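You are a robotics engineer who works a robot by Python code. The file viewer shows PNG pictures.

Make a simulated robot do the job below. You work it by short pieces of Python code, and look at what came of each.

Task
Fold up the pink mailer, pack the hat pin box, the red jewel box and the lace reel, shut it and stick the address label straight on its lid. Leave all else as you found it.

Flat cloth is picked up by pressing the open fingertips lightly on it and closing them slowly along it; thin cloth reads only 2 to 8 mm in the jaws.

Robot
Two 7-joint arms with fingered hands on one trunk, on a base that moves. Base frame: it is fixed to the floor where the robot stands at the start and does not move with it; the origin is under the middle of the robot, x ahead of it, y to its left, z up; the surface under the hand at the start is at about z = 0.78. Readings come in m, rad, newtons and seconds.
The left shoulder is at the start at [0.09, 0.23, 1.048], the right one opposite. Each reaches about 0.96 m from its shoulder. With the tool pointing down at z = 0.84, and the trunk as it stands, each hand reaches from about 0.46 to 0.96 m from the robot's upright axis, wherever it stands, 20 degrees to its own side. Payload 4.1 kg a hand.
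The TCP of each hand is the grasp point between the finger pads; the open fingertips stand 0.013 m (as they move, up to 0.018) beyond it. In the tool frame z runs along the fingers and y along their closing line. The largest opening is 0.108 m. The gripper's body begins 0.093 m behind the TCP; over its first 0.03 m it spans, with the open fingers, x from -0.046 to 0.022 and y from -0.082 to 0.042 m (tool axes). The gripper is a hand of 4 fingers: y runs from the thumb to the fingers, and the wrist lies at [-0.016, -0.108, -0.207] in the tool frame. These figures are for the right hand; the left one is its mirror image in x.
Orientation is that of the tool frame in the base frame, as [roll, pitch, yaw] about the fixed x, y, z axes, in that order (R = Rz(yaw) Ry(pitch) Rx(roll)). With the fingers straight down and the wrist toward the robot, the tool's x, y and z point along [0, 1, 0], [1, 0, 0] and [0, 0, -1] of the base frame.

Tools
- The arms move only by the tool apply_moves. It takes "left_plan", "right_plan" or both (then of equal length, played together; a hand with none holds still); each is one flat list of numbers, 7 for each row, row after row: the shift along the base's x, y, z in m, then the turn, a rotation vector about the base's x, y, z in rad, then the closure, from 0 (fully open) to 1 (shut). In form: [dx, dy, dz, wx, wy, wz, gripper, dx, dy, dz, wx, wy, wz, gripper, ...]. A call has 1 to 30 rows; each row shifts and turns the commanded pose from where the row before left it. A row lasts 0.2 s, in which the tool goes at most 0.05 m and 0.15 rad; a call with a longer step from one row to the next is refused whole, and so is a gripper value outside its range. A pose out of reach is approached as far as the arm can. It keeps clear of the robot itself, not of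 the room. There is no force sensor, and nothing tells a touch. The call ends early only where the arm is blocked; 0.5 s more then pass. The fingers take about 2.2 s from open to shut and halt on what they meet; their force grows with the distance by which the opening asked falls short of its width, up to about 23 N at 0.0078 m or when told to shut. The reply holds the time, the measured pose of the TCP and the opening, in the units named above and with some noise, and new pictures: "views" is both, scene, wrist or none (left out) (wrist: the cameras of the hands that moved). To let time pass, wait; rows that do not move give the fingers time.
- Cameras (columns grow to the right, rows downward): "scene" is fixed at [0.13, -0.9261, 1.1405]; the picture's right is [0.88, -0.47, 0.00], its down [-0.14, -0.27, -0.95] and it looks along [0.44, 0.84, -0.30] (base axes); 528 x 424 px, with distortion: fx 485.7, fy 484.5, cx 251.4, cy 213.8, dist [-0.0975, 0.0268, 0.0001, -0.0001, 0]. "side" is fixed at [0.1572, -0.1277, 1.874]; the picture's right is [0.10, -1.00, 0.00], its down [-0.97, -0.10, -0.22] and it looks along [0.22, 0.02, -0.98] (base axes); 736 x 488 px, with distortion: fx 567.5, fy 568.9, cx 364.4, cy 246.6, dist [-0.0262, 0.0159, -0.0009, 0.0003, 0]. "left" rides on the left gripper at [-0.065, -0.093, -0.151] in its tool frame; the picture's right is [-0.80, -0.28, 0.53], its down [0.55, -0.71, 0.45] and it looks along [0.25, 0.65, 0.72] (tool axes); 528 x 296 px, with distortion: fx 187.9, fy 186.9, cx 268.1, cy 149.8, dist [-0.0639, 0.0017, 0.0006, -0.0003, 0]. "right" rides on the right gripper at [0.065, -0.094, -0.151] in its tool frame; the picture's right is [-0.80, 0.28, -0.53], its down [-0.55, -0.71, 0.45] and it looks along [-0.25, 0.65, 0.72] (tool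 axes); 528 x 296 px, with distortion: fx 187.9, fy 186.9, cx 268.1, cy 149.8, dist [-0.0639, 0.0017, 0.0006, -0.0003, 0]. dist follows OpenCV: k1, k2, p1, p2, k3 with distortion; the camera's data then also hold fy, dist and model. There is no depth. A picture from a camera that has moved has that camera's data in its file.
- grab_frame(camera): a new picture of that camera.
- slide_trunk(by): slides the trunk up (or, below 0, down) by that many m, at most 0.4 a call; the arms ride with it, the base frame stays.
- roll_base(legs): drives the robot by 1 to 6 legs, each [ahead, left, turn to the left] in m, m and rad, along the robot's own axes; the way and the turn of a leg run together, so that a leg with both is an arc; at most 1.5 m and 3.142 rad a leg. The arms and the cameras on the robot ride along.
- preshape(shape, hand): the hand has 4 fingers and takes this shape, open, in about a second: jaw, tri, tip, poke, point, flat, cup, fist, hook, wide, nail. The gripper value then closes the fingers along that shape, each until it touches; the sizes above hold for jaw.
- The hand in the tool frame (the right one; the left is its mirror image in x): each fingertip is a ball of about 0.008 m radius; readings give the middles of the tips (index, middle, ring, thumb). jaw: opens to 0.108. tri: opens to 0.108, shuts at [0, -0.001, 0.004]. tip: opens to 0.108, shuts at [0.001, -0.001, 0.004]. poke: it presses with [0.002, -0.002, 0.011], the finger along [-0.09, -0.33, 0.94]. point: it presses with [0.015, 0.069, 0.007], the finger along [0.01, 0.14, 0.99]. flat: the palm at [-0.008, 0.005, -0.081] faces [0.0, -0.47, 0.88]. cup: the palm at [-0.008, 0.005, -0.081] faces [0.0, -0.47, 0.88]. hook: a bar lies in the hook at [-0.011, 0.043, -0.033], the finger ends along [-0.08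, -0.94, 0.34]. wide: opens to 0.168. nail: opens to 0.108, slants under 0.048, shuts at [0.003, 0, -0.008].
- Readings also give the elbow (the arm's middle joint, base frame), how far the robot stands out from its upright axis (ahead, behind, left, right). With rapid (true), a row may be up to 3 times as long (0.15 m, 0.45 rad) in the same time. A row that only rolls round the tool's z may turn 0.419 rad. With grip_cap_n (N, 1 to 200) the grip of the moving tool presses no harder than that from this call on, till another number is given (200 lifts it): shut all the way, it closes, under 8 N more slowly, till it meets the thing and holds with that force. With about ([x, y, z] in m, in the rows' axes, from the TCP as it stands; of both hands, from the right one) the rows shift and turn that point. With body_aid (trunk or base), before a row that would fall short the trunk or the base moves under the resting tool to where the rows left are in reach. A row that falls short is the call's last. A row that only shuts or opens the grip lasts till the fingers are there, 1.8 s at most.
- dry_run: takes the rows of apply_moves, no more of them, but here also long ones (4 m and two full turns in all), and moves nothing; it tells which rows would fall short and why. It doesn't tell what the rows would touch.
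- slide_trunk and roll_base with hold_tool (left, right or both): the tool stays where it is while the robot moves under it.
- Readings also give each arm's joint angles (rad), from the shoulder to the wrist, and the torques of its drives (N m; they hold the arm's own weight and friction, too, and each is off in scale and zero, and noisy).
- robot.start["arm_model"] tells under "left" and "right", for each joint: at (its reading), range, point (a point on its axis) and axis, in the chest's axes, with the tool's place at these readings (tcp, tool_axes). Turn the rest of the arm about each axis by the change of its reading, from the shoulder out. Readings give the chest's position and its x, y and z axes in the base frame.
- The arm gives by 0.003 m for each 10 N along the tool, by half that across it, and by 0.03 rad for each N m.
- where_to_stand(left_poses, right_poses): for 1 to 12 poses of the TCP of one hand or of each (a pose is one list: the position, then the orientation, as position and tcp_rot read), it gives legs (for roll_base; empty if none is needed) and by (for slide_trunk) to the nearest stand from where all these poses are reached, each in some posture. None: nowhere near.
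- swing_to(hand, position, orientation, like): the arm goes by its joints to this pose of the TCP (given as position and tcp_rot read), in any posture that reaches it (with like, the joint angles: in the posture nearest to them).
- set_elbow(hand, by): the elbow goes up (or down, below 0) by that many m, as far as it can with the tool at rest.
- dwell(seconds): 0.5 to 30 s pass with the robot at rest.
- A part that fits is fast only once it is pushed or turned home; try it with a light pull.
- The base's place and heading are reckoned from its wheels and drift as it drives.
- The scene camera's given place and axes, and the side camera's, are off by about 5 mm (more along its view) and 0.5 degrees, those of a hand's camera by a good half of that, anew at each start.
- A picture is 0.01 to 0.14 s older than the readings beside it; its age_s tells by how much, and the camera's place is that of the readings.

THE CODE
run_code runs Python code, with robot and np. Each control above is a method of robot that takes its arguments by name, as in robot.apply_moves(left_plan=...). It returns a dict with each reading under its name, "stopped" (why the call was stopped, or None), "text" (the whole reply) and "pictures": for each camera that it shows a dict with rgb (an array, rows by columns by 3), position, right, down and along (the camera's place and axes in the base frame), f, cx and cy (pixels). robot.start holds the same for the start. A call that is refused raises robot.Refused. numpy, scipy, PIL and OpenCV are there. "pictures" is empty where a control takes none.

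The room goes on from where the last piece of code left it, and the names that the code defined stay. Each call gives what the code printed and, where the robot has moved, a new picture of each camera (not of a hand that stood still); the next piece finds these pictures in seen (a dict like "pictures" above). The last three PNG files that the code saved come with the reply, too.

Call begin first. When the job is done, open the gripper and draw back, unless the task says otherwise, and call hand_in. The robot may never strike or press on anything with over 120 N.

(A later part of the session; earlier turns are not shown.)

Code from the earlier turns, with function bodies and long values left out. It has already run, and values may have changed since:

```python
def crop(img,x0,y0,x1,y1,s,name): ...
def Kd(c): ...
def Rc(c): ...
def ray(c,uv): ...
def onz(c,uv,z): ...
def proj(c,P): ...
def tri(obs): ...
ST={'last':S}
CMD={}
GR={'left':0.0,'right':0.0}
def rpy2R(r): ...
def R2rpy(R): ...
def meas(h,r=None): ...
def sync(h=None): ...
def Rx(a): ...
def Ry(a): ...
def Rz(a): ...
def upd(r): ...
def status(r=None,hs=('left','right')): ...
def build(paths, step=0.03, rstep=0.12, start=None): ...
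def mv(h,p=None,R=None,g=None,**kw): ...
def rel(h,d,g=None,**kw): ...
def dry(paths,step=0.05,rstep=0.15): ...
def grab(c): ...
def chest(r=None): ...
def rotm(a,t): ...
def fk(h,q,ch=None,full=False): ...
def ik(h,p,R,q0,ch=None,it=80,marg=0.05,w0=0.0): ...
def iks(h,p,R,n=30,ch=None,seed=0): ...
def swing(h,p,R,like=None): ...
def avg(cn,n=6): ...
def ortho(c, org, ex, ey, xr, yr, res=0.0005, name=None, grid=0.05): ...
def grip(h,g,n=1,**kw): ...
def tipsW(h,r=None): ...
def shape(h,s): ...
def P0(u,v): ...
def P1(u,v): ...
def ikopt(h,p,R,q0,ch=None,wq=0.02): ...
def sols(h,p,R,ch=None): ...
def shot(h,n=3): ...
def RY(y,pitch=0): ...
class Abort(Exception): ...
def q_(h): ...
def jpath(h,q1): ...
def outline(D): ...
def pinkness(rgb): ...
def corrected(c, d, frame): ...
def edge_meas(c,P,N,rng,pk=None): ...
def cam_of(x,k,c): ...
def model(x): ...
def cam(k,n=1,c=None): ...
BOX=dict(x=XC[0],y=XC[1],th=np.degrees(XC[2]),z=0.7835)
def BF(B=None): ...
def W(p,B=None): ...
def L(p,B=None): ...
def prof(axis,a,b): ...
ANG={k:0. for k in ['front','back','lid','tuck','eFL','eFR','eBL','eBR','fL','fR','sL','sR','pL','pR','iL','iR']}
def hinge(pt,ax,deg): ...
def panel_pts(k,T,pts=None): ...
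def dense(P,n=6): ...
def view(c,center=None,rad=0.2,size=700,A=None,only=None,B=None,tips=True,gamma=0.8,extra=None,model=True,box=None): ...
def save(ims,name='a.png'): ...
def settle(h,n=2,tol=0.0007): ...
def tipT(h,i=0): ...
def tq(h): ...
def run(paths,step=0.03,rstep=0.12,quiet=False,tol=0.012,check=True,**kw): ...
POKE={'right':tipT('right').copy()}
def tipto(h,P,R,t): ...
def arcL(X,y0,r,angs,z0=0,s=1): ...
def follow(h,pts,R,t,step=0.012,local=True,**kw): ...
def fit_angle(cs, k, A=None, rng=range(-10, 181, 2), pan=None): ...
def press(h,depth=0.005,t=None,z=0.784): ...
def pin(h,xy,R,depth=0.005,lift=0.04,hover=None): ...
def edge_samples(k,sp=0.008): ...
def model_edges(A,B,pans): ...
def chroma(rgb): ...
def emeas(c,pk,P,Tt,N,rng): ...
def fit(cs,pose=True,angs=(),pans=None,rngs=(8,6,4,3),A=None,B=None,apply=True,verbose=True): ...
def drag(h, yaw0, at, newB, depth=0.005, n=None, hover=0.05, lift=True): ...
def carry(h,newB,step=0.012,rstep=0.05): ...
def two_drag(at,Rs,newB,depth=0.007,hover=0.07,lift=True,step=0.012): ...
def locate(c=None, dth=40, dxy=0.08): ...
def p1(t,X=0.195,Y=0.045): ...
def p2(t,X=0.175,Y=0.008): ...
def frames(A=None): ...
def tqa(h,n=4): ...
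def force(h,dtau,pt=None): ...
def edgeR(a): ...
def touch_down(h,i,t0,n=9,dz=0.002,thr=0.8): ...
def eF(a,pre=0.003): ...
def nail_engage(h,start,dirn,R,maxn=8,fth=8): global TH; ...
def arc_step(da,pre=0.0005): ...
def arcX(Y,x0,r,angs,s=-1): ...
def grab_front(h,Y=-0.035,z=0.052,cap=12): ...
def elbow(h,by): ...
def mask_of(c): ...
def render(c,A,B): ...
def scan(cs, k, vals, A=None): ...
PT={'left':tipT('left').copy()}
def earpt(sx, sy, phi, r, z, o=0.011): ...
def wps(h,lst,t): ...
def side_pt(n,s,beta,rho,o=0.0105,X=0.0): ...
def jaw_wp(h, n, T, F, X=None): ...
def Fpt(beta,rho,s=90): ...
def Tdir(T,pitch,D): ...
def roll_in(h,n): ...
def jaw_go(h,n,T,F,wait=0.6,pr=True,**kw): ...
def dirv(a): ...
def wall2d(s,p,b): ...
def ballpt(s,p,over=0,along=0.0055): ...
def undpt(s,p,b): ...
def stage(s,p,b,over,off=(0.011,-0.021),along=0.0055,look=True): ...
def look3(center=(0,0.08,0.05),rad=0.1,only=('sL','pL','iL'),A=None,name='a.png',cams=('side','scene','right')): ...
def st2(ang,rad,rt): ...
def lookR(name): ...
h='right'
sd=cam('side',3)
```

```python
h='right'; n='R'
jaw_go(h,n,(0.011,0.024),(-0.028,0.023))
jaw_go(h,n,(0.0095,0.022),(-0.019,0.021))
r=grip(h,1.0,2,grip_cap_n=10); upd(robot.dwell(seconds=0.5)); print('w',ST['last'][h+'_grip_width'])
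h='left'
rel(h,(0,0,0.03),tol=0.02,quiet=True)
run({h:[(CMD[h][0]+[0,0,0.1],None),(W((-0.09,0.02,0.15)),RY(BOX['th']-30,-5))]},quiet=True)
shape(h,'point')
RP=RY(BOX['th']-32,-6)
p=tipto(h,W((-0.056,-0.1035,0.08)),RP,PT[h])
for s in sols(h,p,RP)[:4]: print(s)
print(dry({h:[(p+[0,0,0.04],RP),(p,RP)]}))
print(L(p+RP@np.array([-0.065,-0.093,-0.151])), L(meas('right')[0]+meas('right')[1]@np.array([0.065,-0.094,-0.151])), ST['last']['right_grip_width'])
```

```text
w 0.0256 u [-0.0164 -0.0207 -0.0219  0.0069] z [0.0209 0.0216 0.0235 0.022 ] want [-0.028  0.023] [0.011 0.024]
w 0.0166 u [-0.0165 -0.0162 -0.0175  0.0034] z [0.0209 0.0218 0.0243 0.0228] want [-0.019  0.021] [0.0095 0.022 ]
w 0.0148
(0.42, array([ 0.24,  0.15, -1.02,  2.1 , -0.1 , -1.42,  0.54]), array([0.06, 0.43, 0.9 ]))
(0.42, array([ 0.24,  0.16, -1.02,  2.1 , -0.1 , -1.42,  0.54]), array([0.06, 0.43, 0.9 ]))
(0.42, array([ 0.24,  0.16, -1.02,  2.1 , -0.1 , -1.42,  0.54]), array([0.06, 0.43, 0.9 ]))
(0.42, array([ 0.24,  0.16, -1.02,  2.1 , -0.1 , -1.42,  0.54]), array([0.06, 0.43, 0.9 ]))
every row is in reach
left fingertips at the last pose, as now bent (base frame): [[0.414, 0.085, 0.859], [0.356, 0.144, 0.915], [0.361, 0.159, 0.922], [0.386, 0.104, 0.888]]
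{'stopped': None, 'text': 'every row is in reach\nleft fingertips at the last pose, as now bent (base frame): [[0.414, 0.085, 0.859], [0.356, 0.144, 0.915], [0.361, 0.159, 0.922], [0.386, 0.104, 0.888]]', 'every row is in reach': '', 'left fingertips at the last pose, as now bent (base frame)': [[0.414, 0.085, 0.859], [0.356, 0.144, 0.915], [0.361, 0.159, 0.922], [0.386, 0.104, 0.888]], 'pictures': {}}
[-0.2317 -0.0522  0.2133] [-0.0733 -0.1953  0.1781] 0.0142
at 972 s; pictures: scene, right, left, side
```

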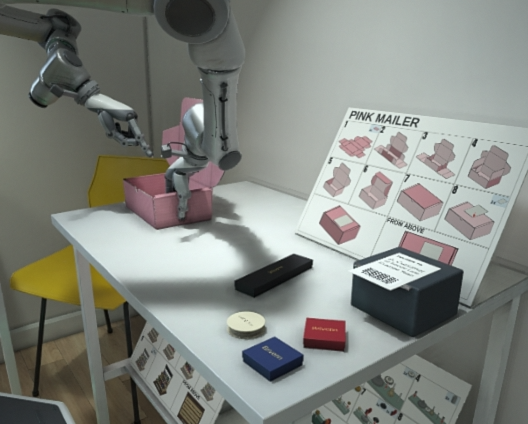

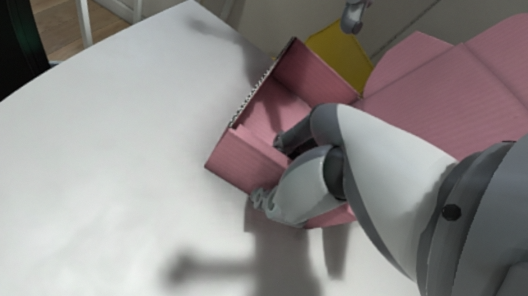

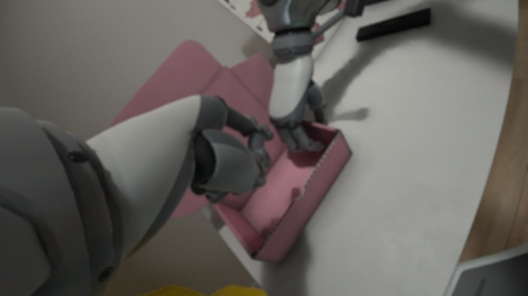

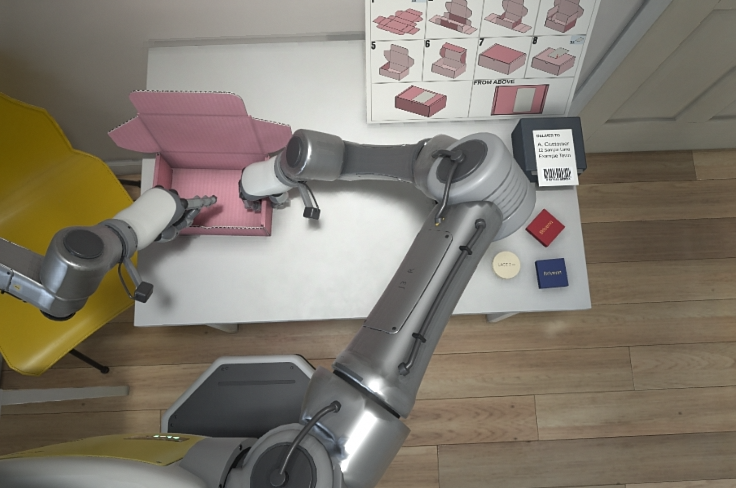

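```python
cs=[cam('side',2),cam('scene',2)]
fit(cs,pans=['base','back','lid','tuck','fR','sL','pL'],angs=['back','lid'],rngs=(5,4,3))
r=grip('right',1.0,2,grip_cap_n=20); upd(robot.dwell(seconds=0.5)); print('w',ST['last']['right_grip_width'])
h='left'; RP=RY(BOX['th']-32,-6)
follow(h,[(-0.07,-0.09,0.125),(-0.057,-0.1035,0.095)],RP,PT[h],step=0.02); settle(h)
cs=[cam('side',2),cam('scene',3),cam('left',3),cam('right',3)]
A=dict(sR=90,pR=90,iR=90)
save([view(c,center=W((-0.05,-0.1,0.06)),rad=0.06,size=600,only=['sR','pR','iR'],A=A) for c in cs[:2]],'a.png')
save([view(c,center=W((-0.05,-0.1,0.06)),rad=0.05,size=700,model=False,gamma=0.6) for c in cs[2:]],'b.png')
```

```text
fit n [94, 110] med 0.18 {'x': 0.4677, 'y': 0.1956, 'th': 3.9575, 'z': 0.7835} {'back': 84.9, 'lid': -0.7}
w 0.0129
left p [0.3633 0.1315 0.8714] err [-2.  -2.5  0. ] rerr [0.1 0.1 0.2] w 0.0001 point q [ 1.22  0.52 -1.93  2.2   0.08 -1.24  1.79]
at 977 s; pictures: scene, left, side, a.png, b.png
```

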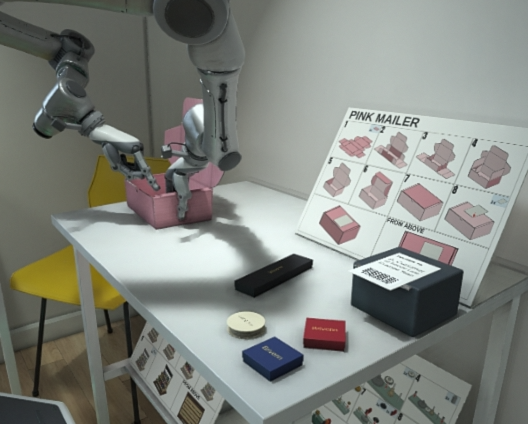

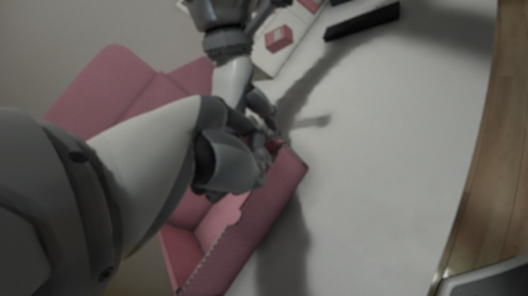

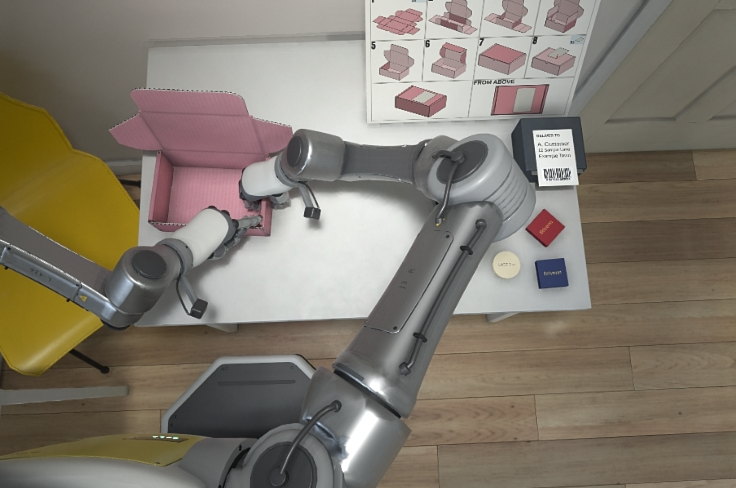

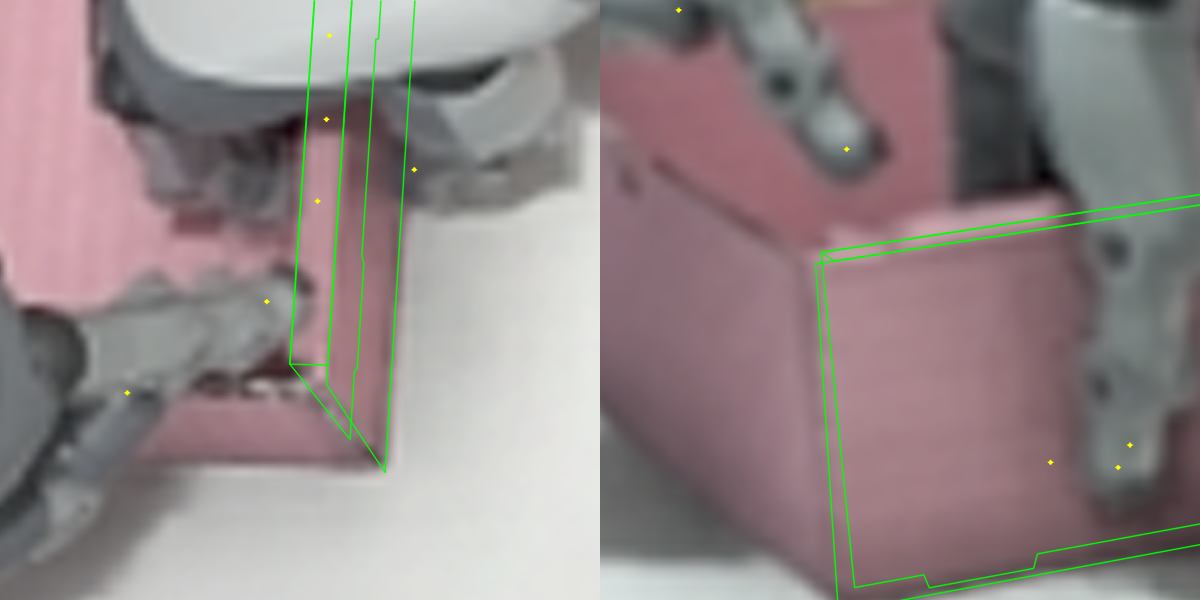

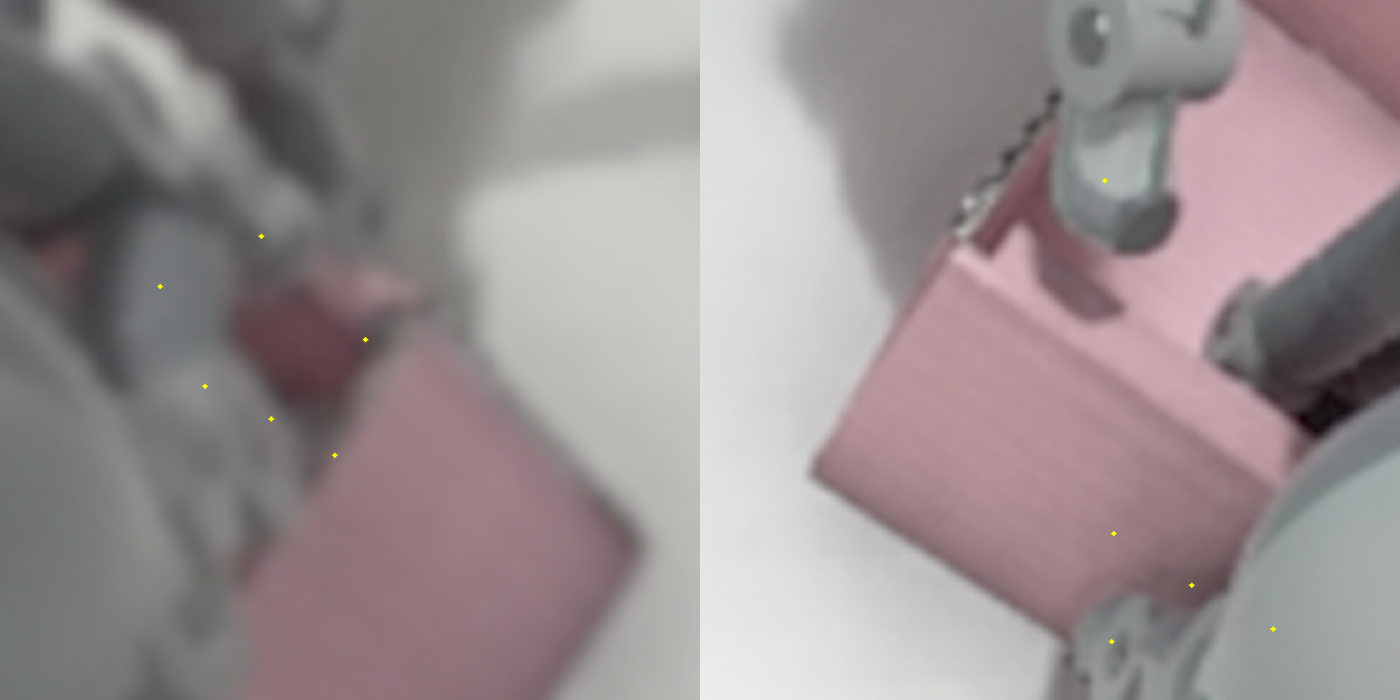

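```python
h='left'
r=grip('right',1.0,1,grip_cap_n=10)
follow(h,[(-0.057,-0.1035,0.087)],RP,PT[h],step=0.01,quiet=True); settle(h)
tau0=tqa(h,2); t0=tipT(h)
for k in range(9):
    rel(h,(0,0,-0.002),quiet=True,check=False,tol=0.025); tau=tqa(h,1)
    pm,Rm=meas(h); F=force(h,tau-tau0); print(k,L(CMD[h][0]+CMD[h][1]@PT[h]),'meas',L(pm+Rm@PT[h]),'bend',((tipT(h)-t0)*1000).round(1),F.round(1),'w',ST['last']['right_grip_width'])
    if F[2]>16: break
cs=[cam('side',2),cam('scene',3),cam('left',3),cam('right',3)]
save([view(c,center=W((-0.05,-0.1,0.06)),rad=0.05,size=600,only=['sR','pR','iR'],A=A) for c in (cs[0],cs[1],cs[3])],'a.png')
```

```text
0 [-0.057  -0.1035  0.085 ] meas [-0.0581 -0.1042  0.0856] bend [0. 0. 0.] [-0.5  0.5  0.7] w 0.0137
1 [-0.057  -0.1035  0.083 ] meas [-0.0584 -0.1051  0.0835] bend [-0.7  4.2 -3.1] [-1.6  1.5  1.6] w 0.0128
2 [-0.057  -0.1035  0.081 ] meas [-0.0578 -0.1046  0.0816] bend [-0.9  3.  -1.6] [-0.7  0.7  1.2] w 0.0131
3 [-0.057  -0.1035  0.079 ] meas [-0.0581 -0.1039  0.0818] bend [-1.5  3.4 -2.5] [-1.7  0.6  3.1] w 0.0131
4 [-0.057  -0.1035  0.077 ] meas [-0.0587 -0.1034  0.0801] bend [-1.5  3.4 -2.5] [-1.8  0.8  5.3] w 0.0131
5 [-0.057  -0.1035  0.075 ] meas [-0.0577 -0.1023  0.0795] bend [-1.7  5.4 -3.6] [-2.7  1.1  7. ] w 0.0118
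6 [-0.057  -0.1035  0.073 ] meas [-0.0573 -0.104   0.0785] bend [-0.4  4.  -2.6] [-0.7 -2.2  8.1] w 0.0114
7 [-0.057  -0.1035  0.071 ] meas [-0.0569 -0.1057  0.0799] bend [-1.1  4.  -1.8] [-2.7 -0.4 11.3] w 0.0117
8 [-0.057  -0.1035  0.069 ] meas [-0.0563 -0.1055  0.0787] bend [-0.5  4.5 -3.6] [-1.2 -1.9 12.7] w 0.0116
at 991 s; pictures: scene, left, side, a.png
```

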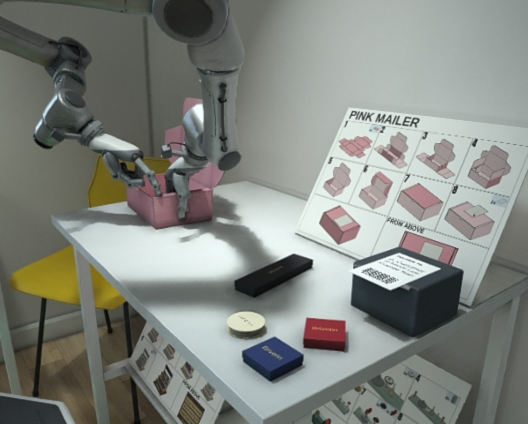

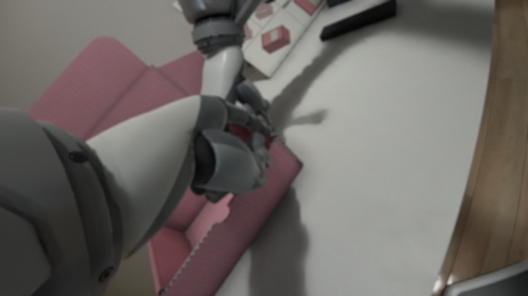

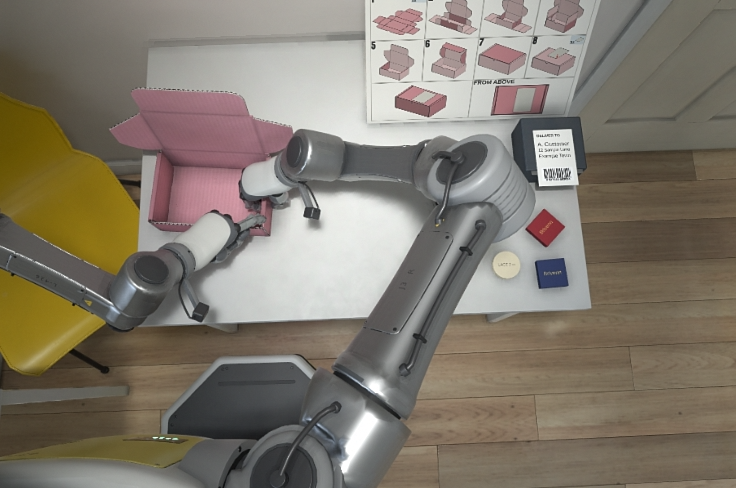

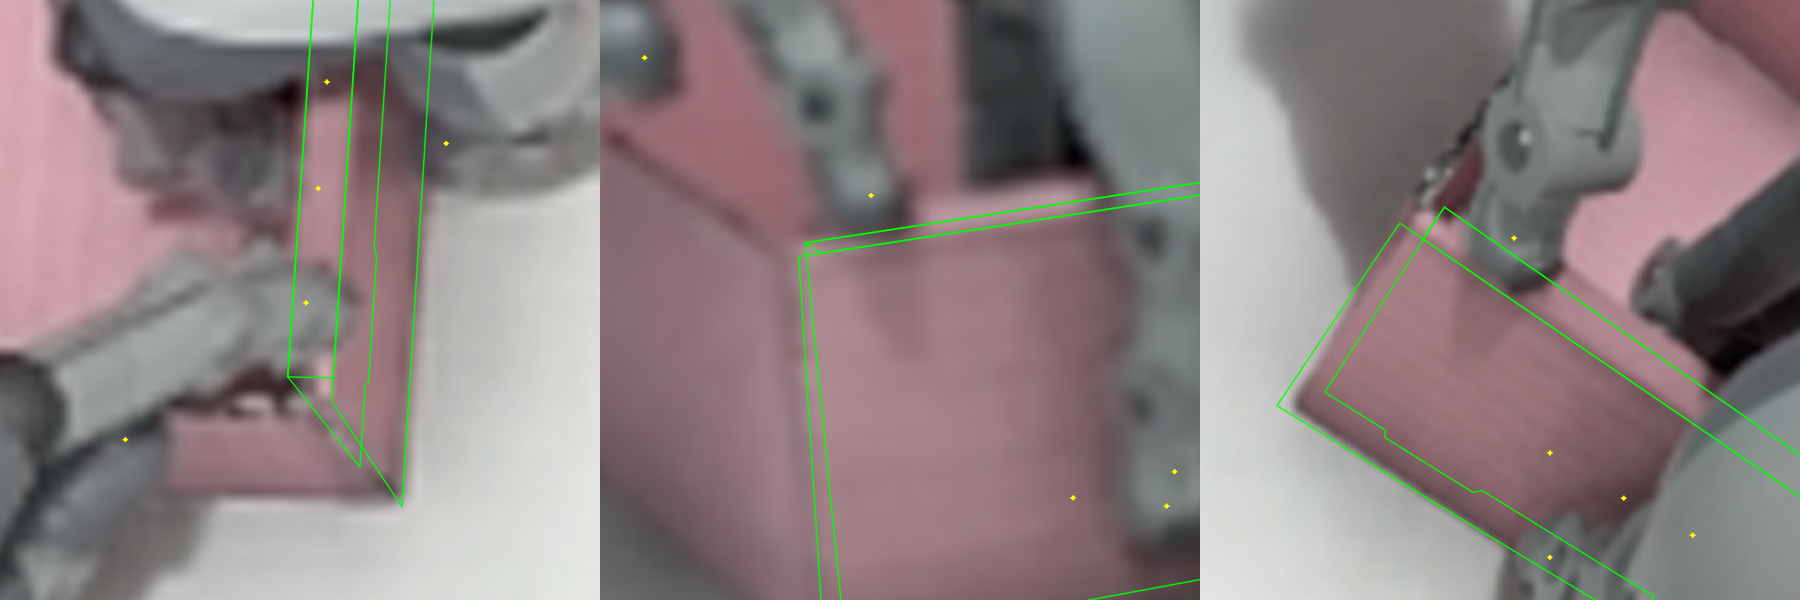

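```python
h='left'
follow(h,[(-0.057,-0.1035,0.088),(-0.058,-0.098,0.088)],RP,PT[h],step=0.006,quiet=True,tol=0.025); settle(h)
tau0=tqa(h,2)
for k in range(8):
    rel(h,(0,0,-0.003),quiet=True,check=False,tol=0.025); tau=tqa(h,1)
    pm,Rm=meas(h); F=force(h,tau-tau0); print(k,L(CMD[h][0]+CMD[h][1]@PT[h]),'tip',L(tipsW(h)[0]),F.round(1),'w',ST['last']['right_grip_width'])
    if F[2]>17: break
cs=[cam('side',2),cam('scene',3),cam('left',3),cam('right',3)]
save([view(c,center=W((-0.05,-0.1,0.06)),rad=0.05,size=600,only=['sR','pR','iR'],A=A) for c in (cs[0],cs[1],cs[3])],'a.png')
```

```text
0 [-0.058 -0.098  0.085] tip [-0.0584 -0.0985  0.0859] [ 0.5 -0.5 -0.7] w 0.0116
1 [-0.058 -0.098  0.082] tip [-0.0575 -0.0976  0.0829] [ 0.6 -0.6 -0.3] w 0.0117
2 [-0.058 -0.098  0.079] tip [-0.0592 -0.0973  0.08  ] [-1.   0.9  0.9] w 0.0116
3 [-0.058 -0.098  0.076] tip [-0.0586 -0.0972  0.0807] [-0.8  0.6  3.6] w 0.011
4 [-0.058 -0.098  0.073] tip [-0.058  -0.0981  0.0788] [-0.2 -0.1  7.7] w 0.0118
5 [-0.058 -0.098  0.07 ] tip [-0.058  -0.0983  0.0785] [-1.4  0.5  9.9] w 0.0114
6 [-0.058 -0.098  0.067] tip [-0.0583 -0.0989  0.0766] [-1.7 -0.  12. ] w 0.0113
7 [-0.058 -0.098  0.064] tip [-0.0577 -0.1006  0.0772] [-3.5  1.  16. ] w 0.011
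at 1005 s; pictures: scene, left, side, a.png
```

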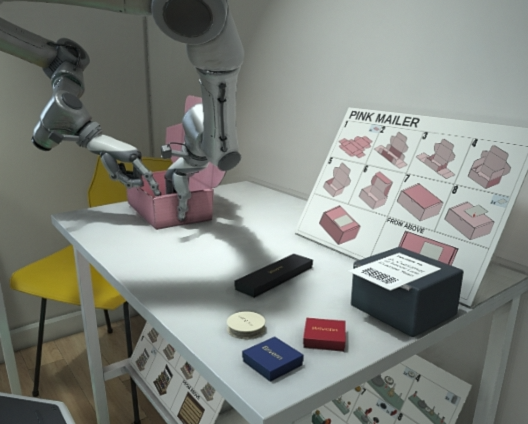

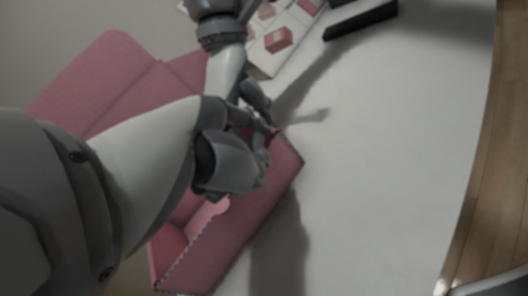

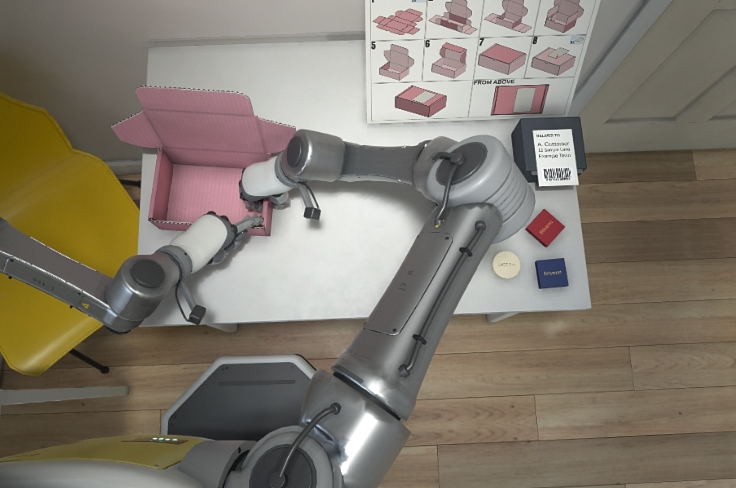

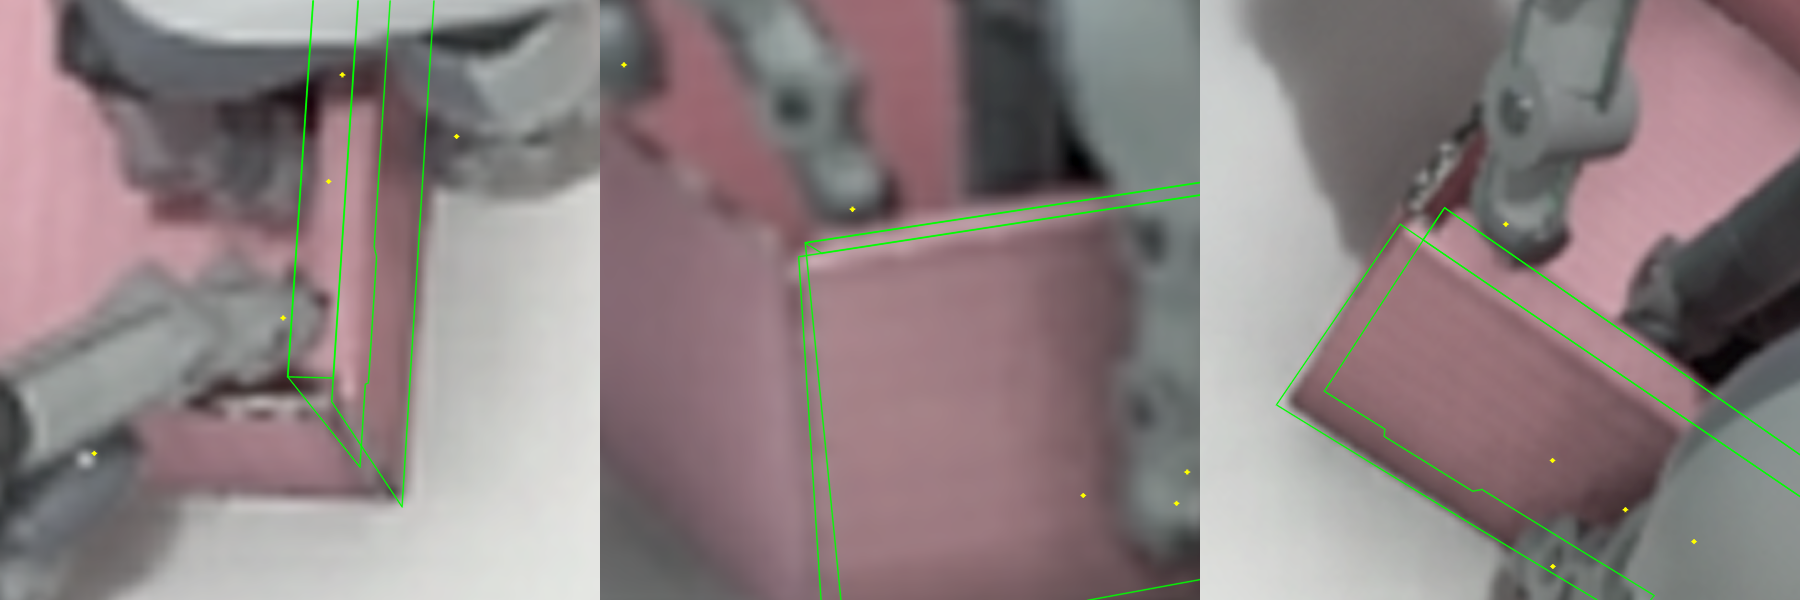

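```python
h='right'
upd(robot.apply_moves(right_plan=[0,0,0,0,0,0,0.90, 0,0,0,0,0,0,0.88, 0,0,0,0,0,0,0.85,0,0,0,0,0,0,0.80],grip_cap_n=200)); GR[h]=0.80
grip(h,0.6); upd(robot.dwell(seconds=0.8))
cs=[cam('side',2),cam('scene',3),cam('right',3)]
save([view(c,center=W((-0.05,-0.1,0.06)),rad=0.05,size=600,only=['sR','pR','iR'],A=A) for c in cs],'a.png')
h='left'
follow(h,[(-0.058,-0.098,0.08),(-0.058,-0.098,0.09),(-0.075,-0.06,0.14)],RP,PT[h],step=0.008,quiet=True,tol=0.025)
cs=[cam('side',2),cam('scene',3),cam('right',3),cam('left',3)]
save([view(c,center=W((-0.05,-0.1,0.06)),rad=0.05,size=600,only=['sR','pR','iR'],A=A) for c in cs[:3]],'b.png')
```

```text
at 1012 s; pictures: scene, right, left, side, a.png, b.png
```

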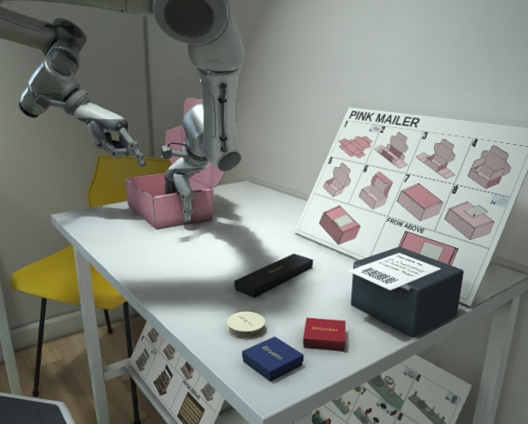

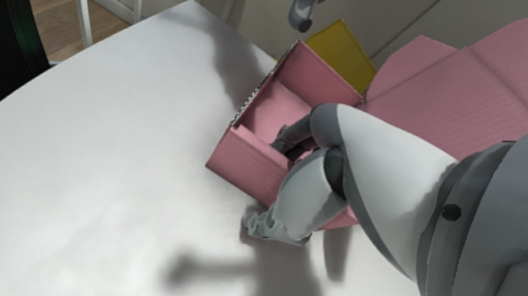

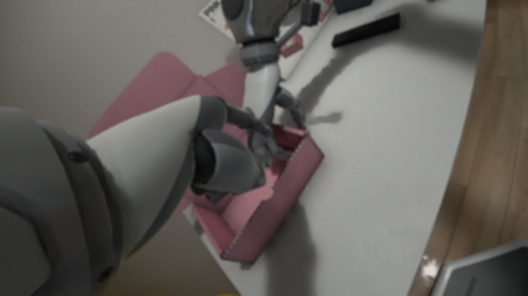

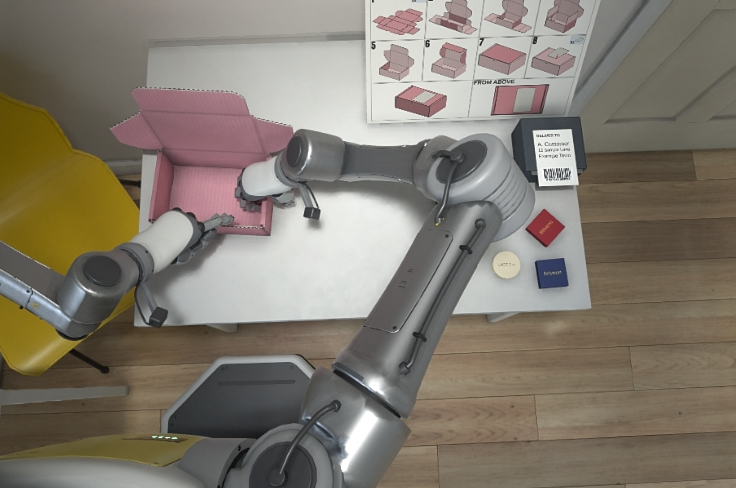

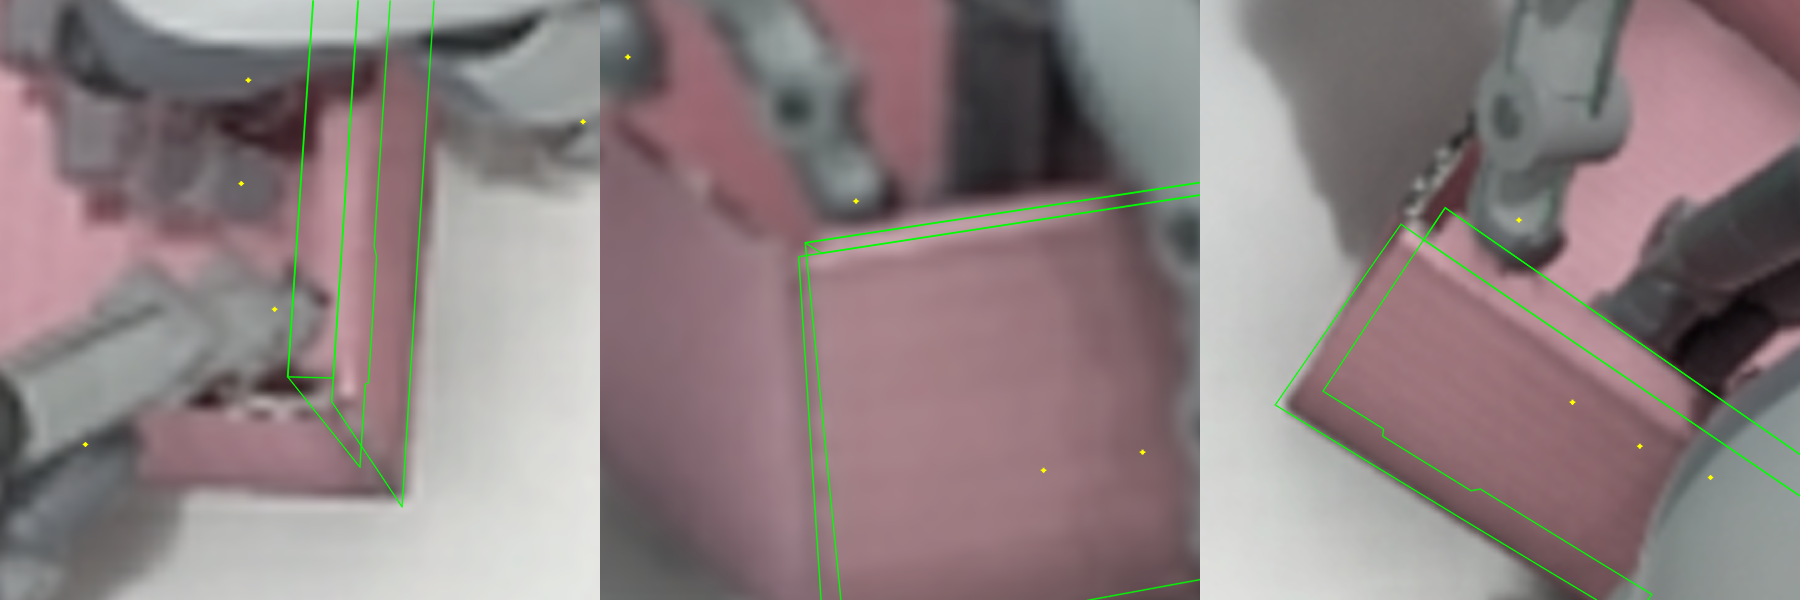

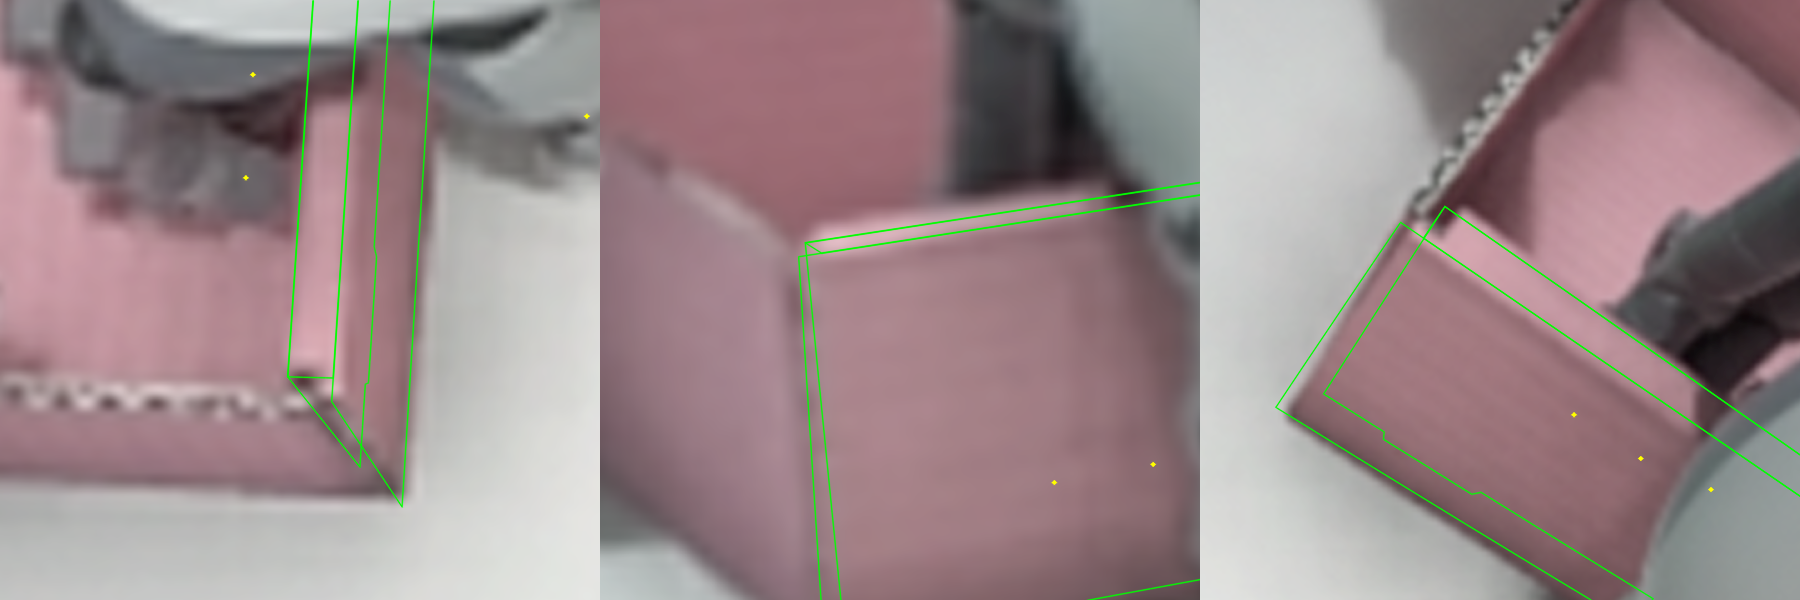

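```python
h='right'
rel(h,(0,0,0.11),step=0.02,quiet=True)
run({'right':[(W((-0.06,-0.22,0.17)),RY(BOX['th']+70,-5))],'left':[(W((-0.02,0.17,0.15)),RY(BOX['th']-50,-5))]})
ANG.update(sR=90,pR=90,iR=90,eFR=90,eBR=90)
cs=[cam('side',3),cam('scene',3),cam('left',3),cam('right',3)]
BOX['th']-=0.7
fit(cs[:2],angs=['back','lid','fL','fR','tuck'],rngs=(8,6,4,3))
save([view(c,rad=0.2) for c in cs[:2]],'a.png')
save([view(cs[2],center=W((0,-0.08,0.03)),rad=0.1,model=False,gamma=0.6),view(cs[3],center=W((0,0.06,0.03)),rad=0.12,model=False,gamma=0.6)],'b.png')
```

```text
right p [ 0.4223 -0.0289  0.9525] err [-0.7 -0.9 -1. ] rerr [0.2 0.3 0.1] w 0.0421 jaw q [ 1.42  1.45 -2.08  2.06 -0.61  0.18  1.8 ]
left p [0.4362 0.3659 0.9358] err [0.2 2.1 2.3] rerr [ 0.  -0.2 -0.1] w 0.0 point q [ 1.42  1.2  -2.04  2.14  0.18 -0.29  1.31]
fit n [223, 234] med 0.21 {'x': 0.4711, 'y': 0.1944, 'th': 2.3787, 'z': 0.7835} {'back': 83.6, 'lid': 1.4, 'fL': 21.8, 'fR': 1.8, 'tuck': -0.9}
at 1016 s; pictures: scene, right, left, side, a.png, b.png
```

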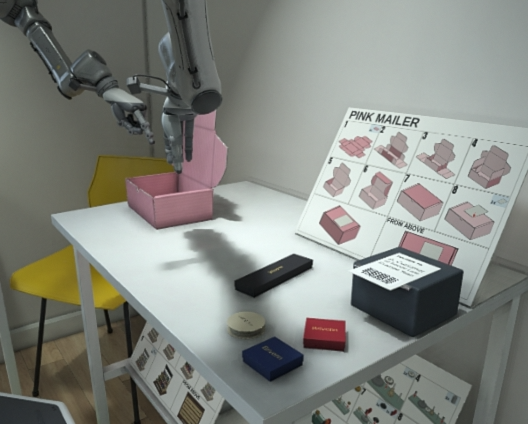

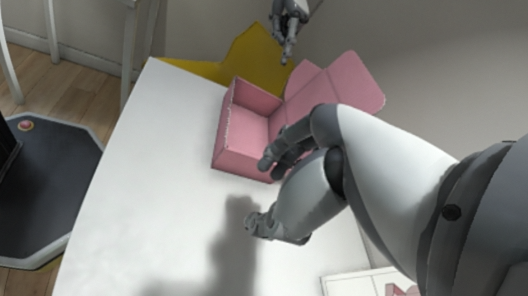

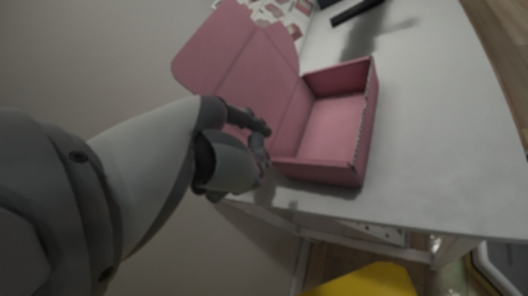

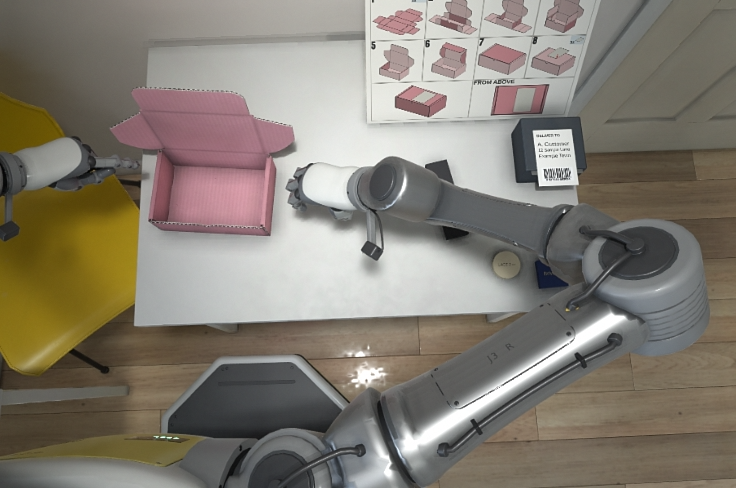

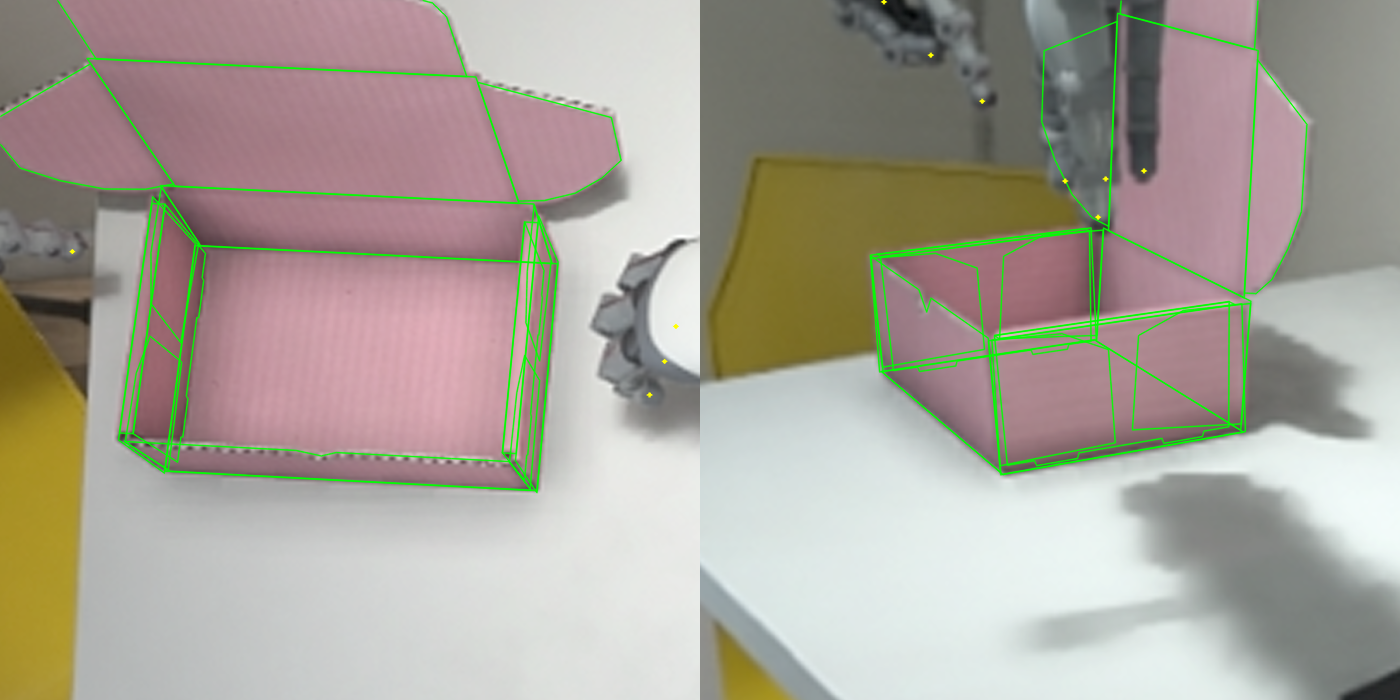

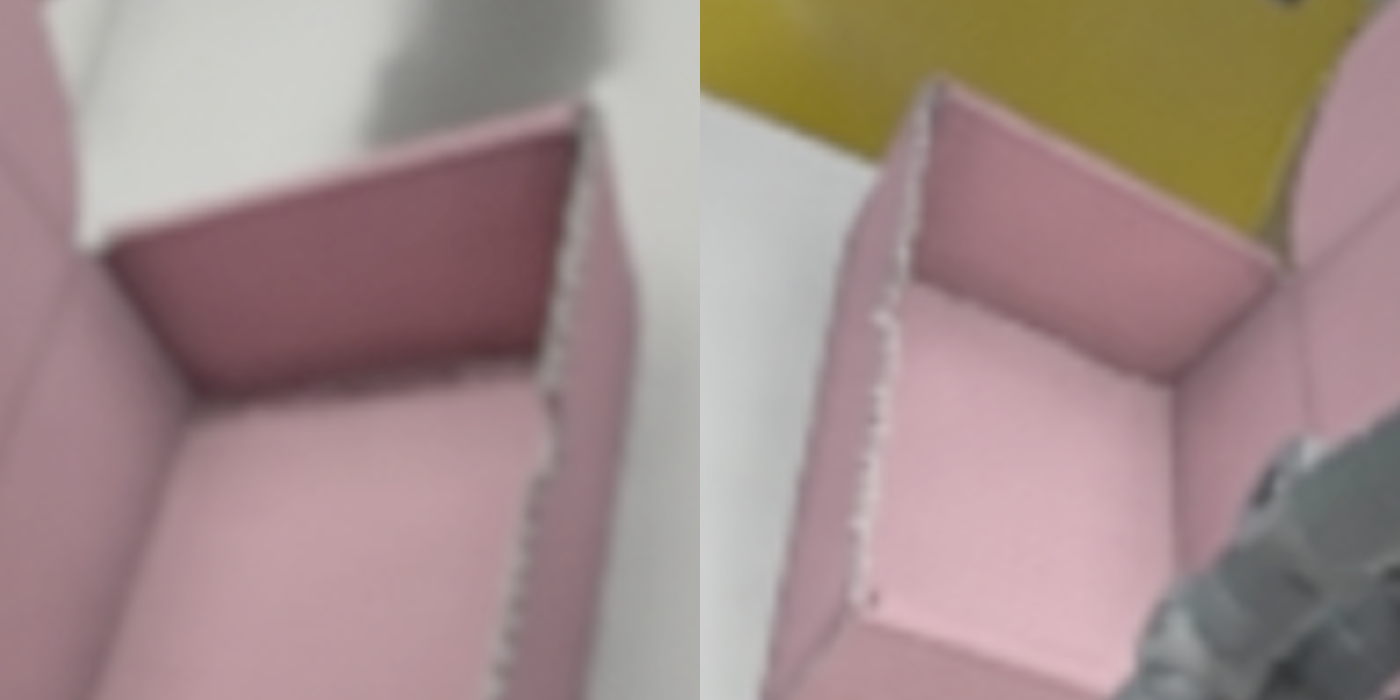

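```python
h='right'
shape(h,'poke')
RRp=RY(BOX['th']+88,-18)
follow(h,[(0,-0.103,0.115),(0,-0.103,0.088)],RRp,POKE[h],step=0.02,quiet=True); settle(h)
tau0=tqa(h,2); sc0=cam('scene',4); cl0=cam('left',4)
for k in range(9):
    rel(h,(0,0,-0.002),quiet=True,check=False,tol=0.025); tau=tqa(h,1)
    pm,Rm=meas(h); print(k,L(CMD[h][0]+CMD[h][1]@POKE[h]),'meas',L(pm+Rm@POKE[h]),force(h,tau-tau0).round(1))
sc1=cam('scene',4); cl1=cam('left',4)
follow(h,[(0,-0.103,0.085),(0,-0.103,0.12)],RRp,POKE[h],step=0.008,quiet=True,tol=0.025)
sc2=cam('scene',4); cl2=cam('left',4)
save([view(c,center=W((0,-0.1,0.04)),rad=0.09,model=False,tips=False,size=600,gamma=0.6) for c in (cl0,cl1,cl2)],'a.png')
save([view(c,center=W((-0.04,-0.1,0.06)),rad=0.05,A=A,only=['sR','pR','iR'],tips=False,size=600) for c in (sc0,sc1,sc2)],'b.png')
```

```text
0 [ 0.    -0.103  0.086] meas [ 0.0016 -0.1025  0.0884] [-0.5  0.1 -0.2]
1 [ 0.    -0.103  0.084] meas [ 0.0007 -0.1029  0.0852] [-0.2 -0.3  0.6]
2 [ 0.    -0.103  0.082] meas [ 0.0011 -0.1029  0.0821] [-0.   1.3 -0.7]
3 [ 0.    -0.103  0.08 ] meas [ 0.0023 -0.1028  0.0813] [-0.  -0.1 -0.2]
4 [ 0.    -0.103  0.078] meas [ 0.0006 -0.103   0.0805] [-0.3  0.2  2.6]
5 [ 0.    -0.103  0.076] meas [ 0.0007 -0.1031  0.0799] [-0.2  0.   6.4]
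6 [ 0.    -0.103  0.074] meas [ 0.0016 -0.1032  0.0796] [0.1 0.9 9.8]
7 [ 0.    -0.103  0.072] meas [ 0.0016 -0.1034  0.0795] [-0.3 -0.3 12.8]
8 [ 0.    -0.103  0.07 ] meas [ 0.0024 -0.101   0.0776] [-0.6 -0.  15.7]
at 1035 s; pictures: scene, right, side, a.png, b.png
```

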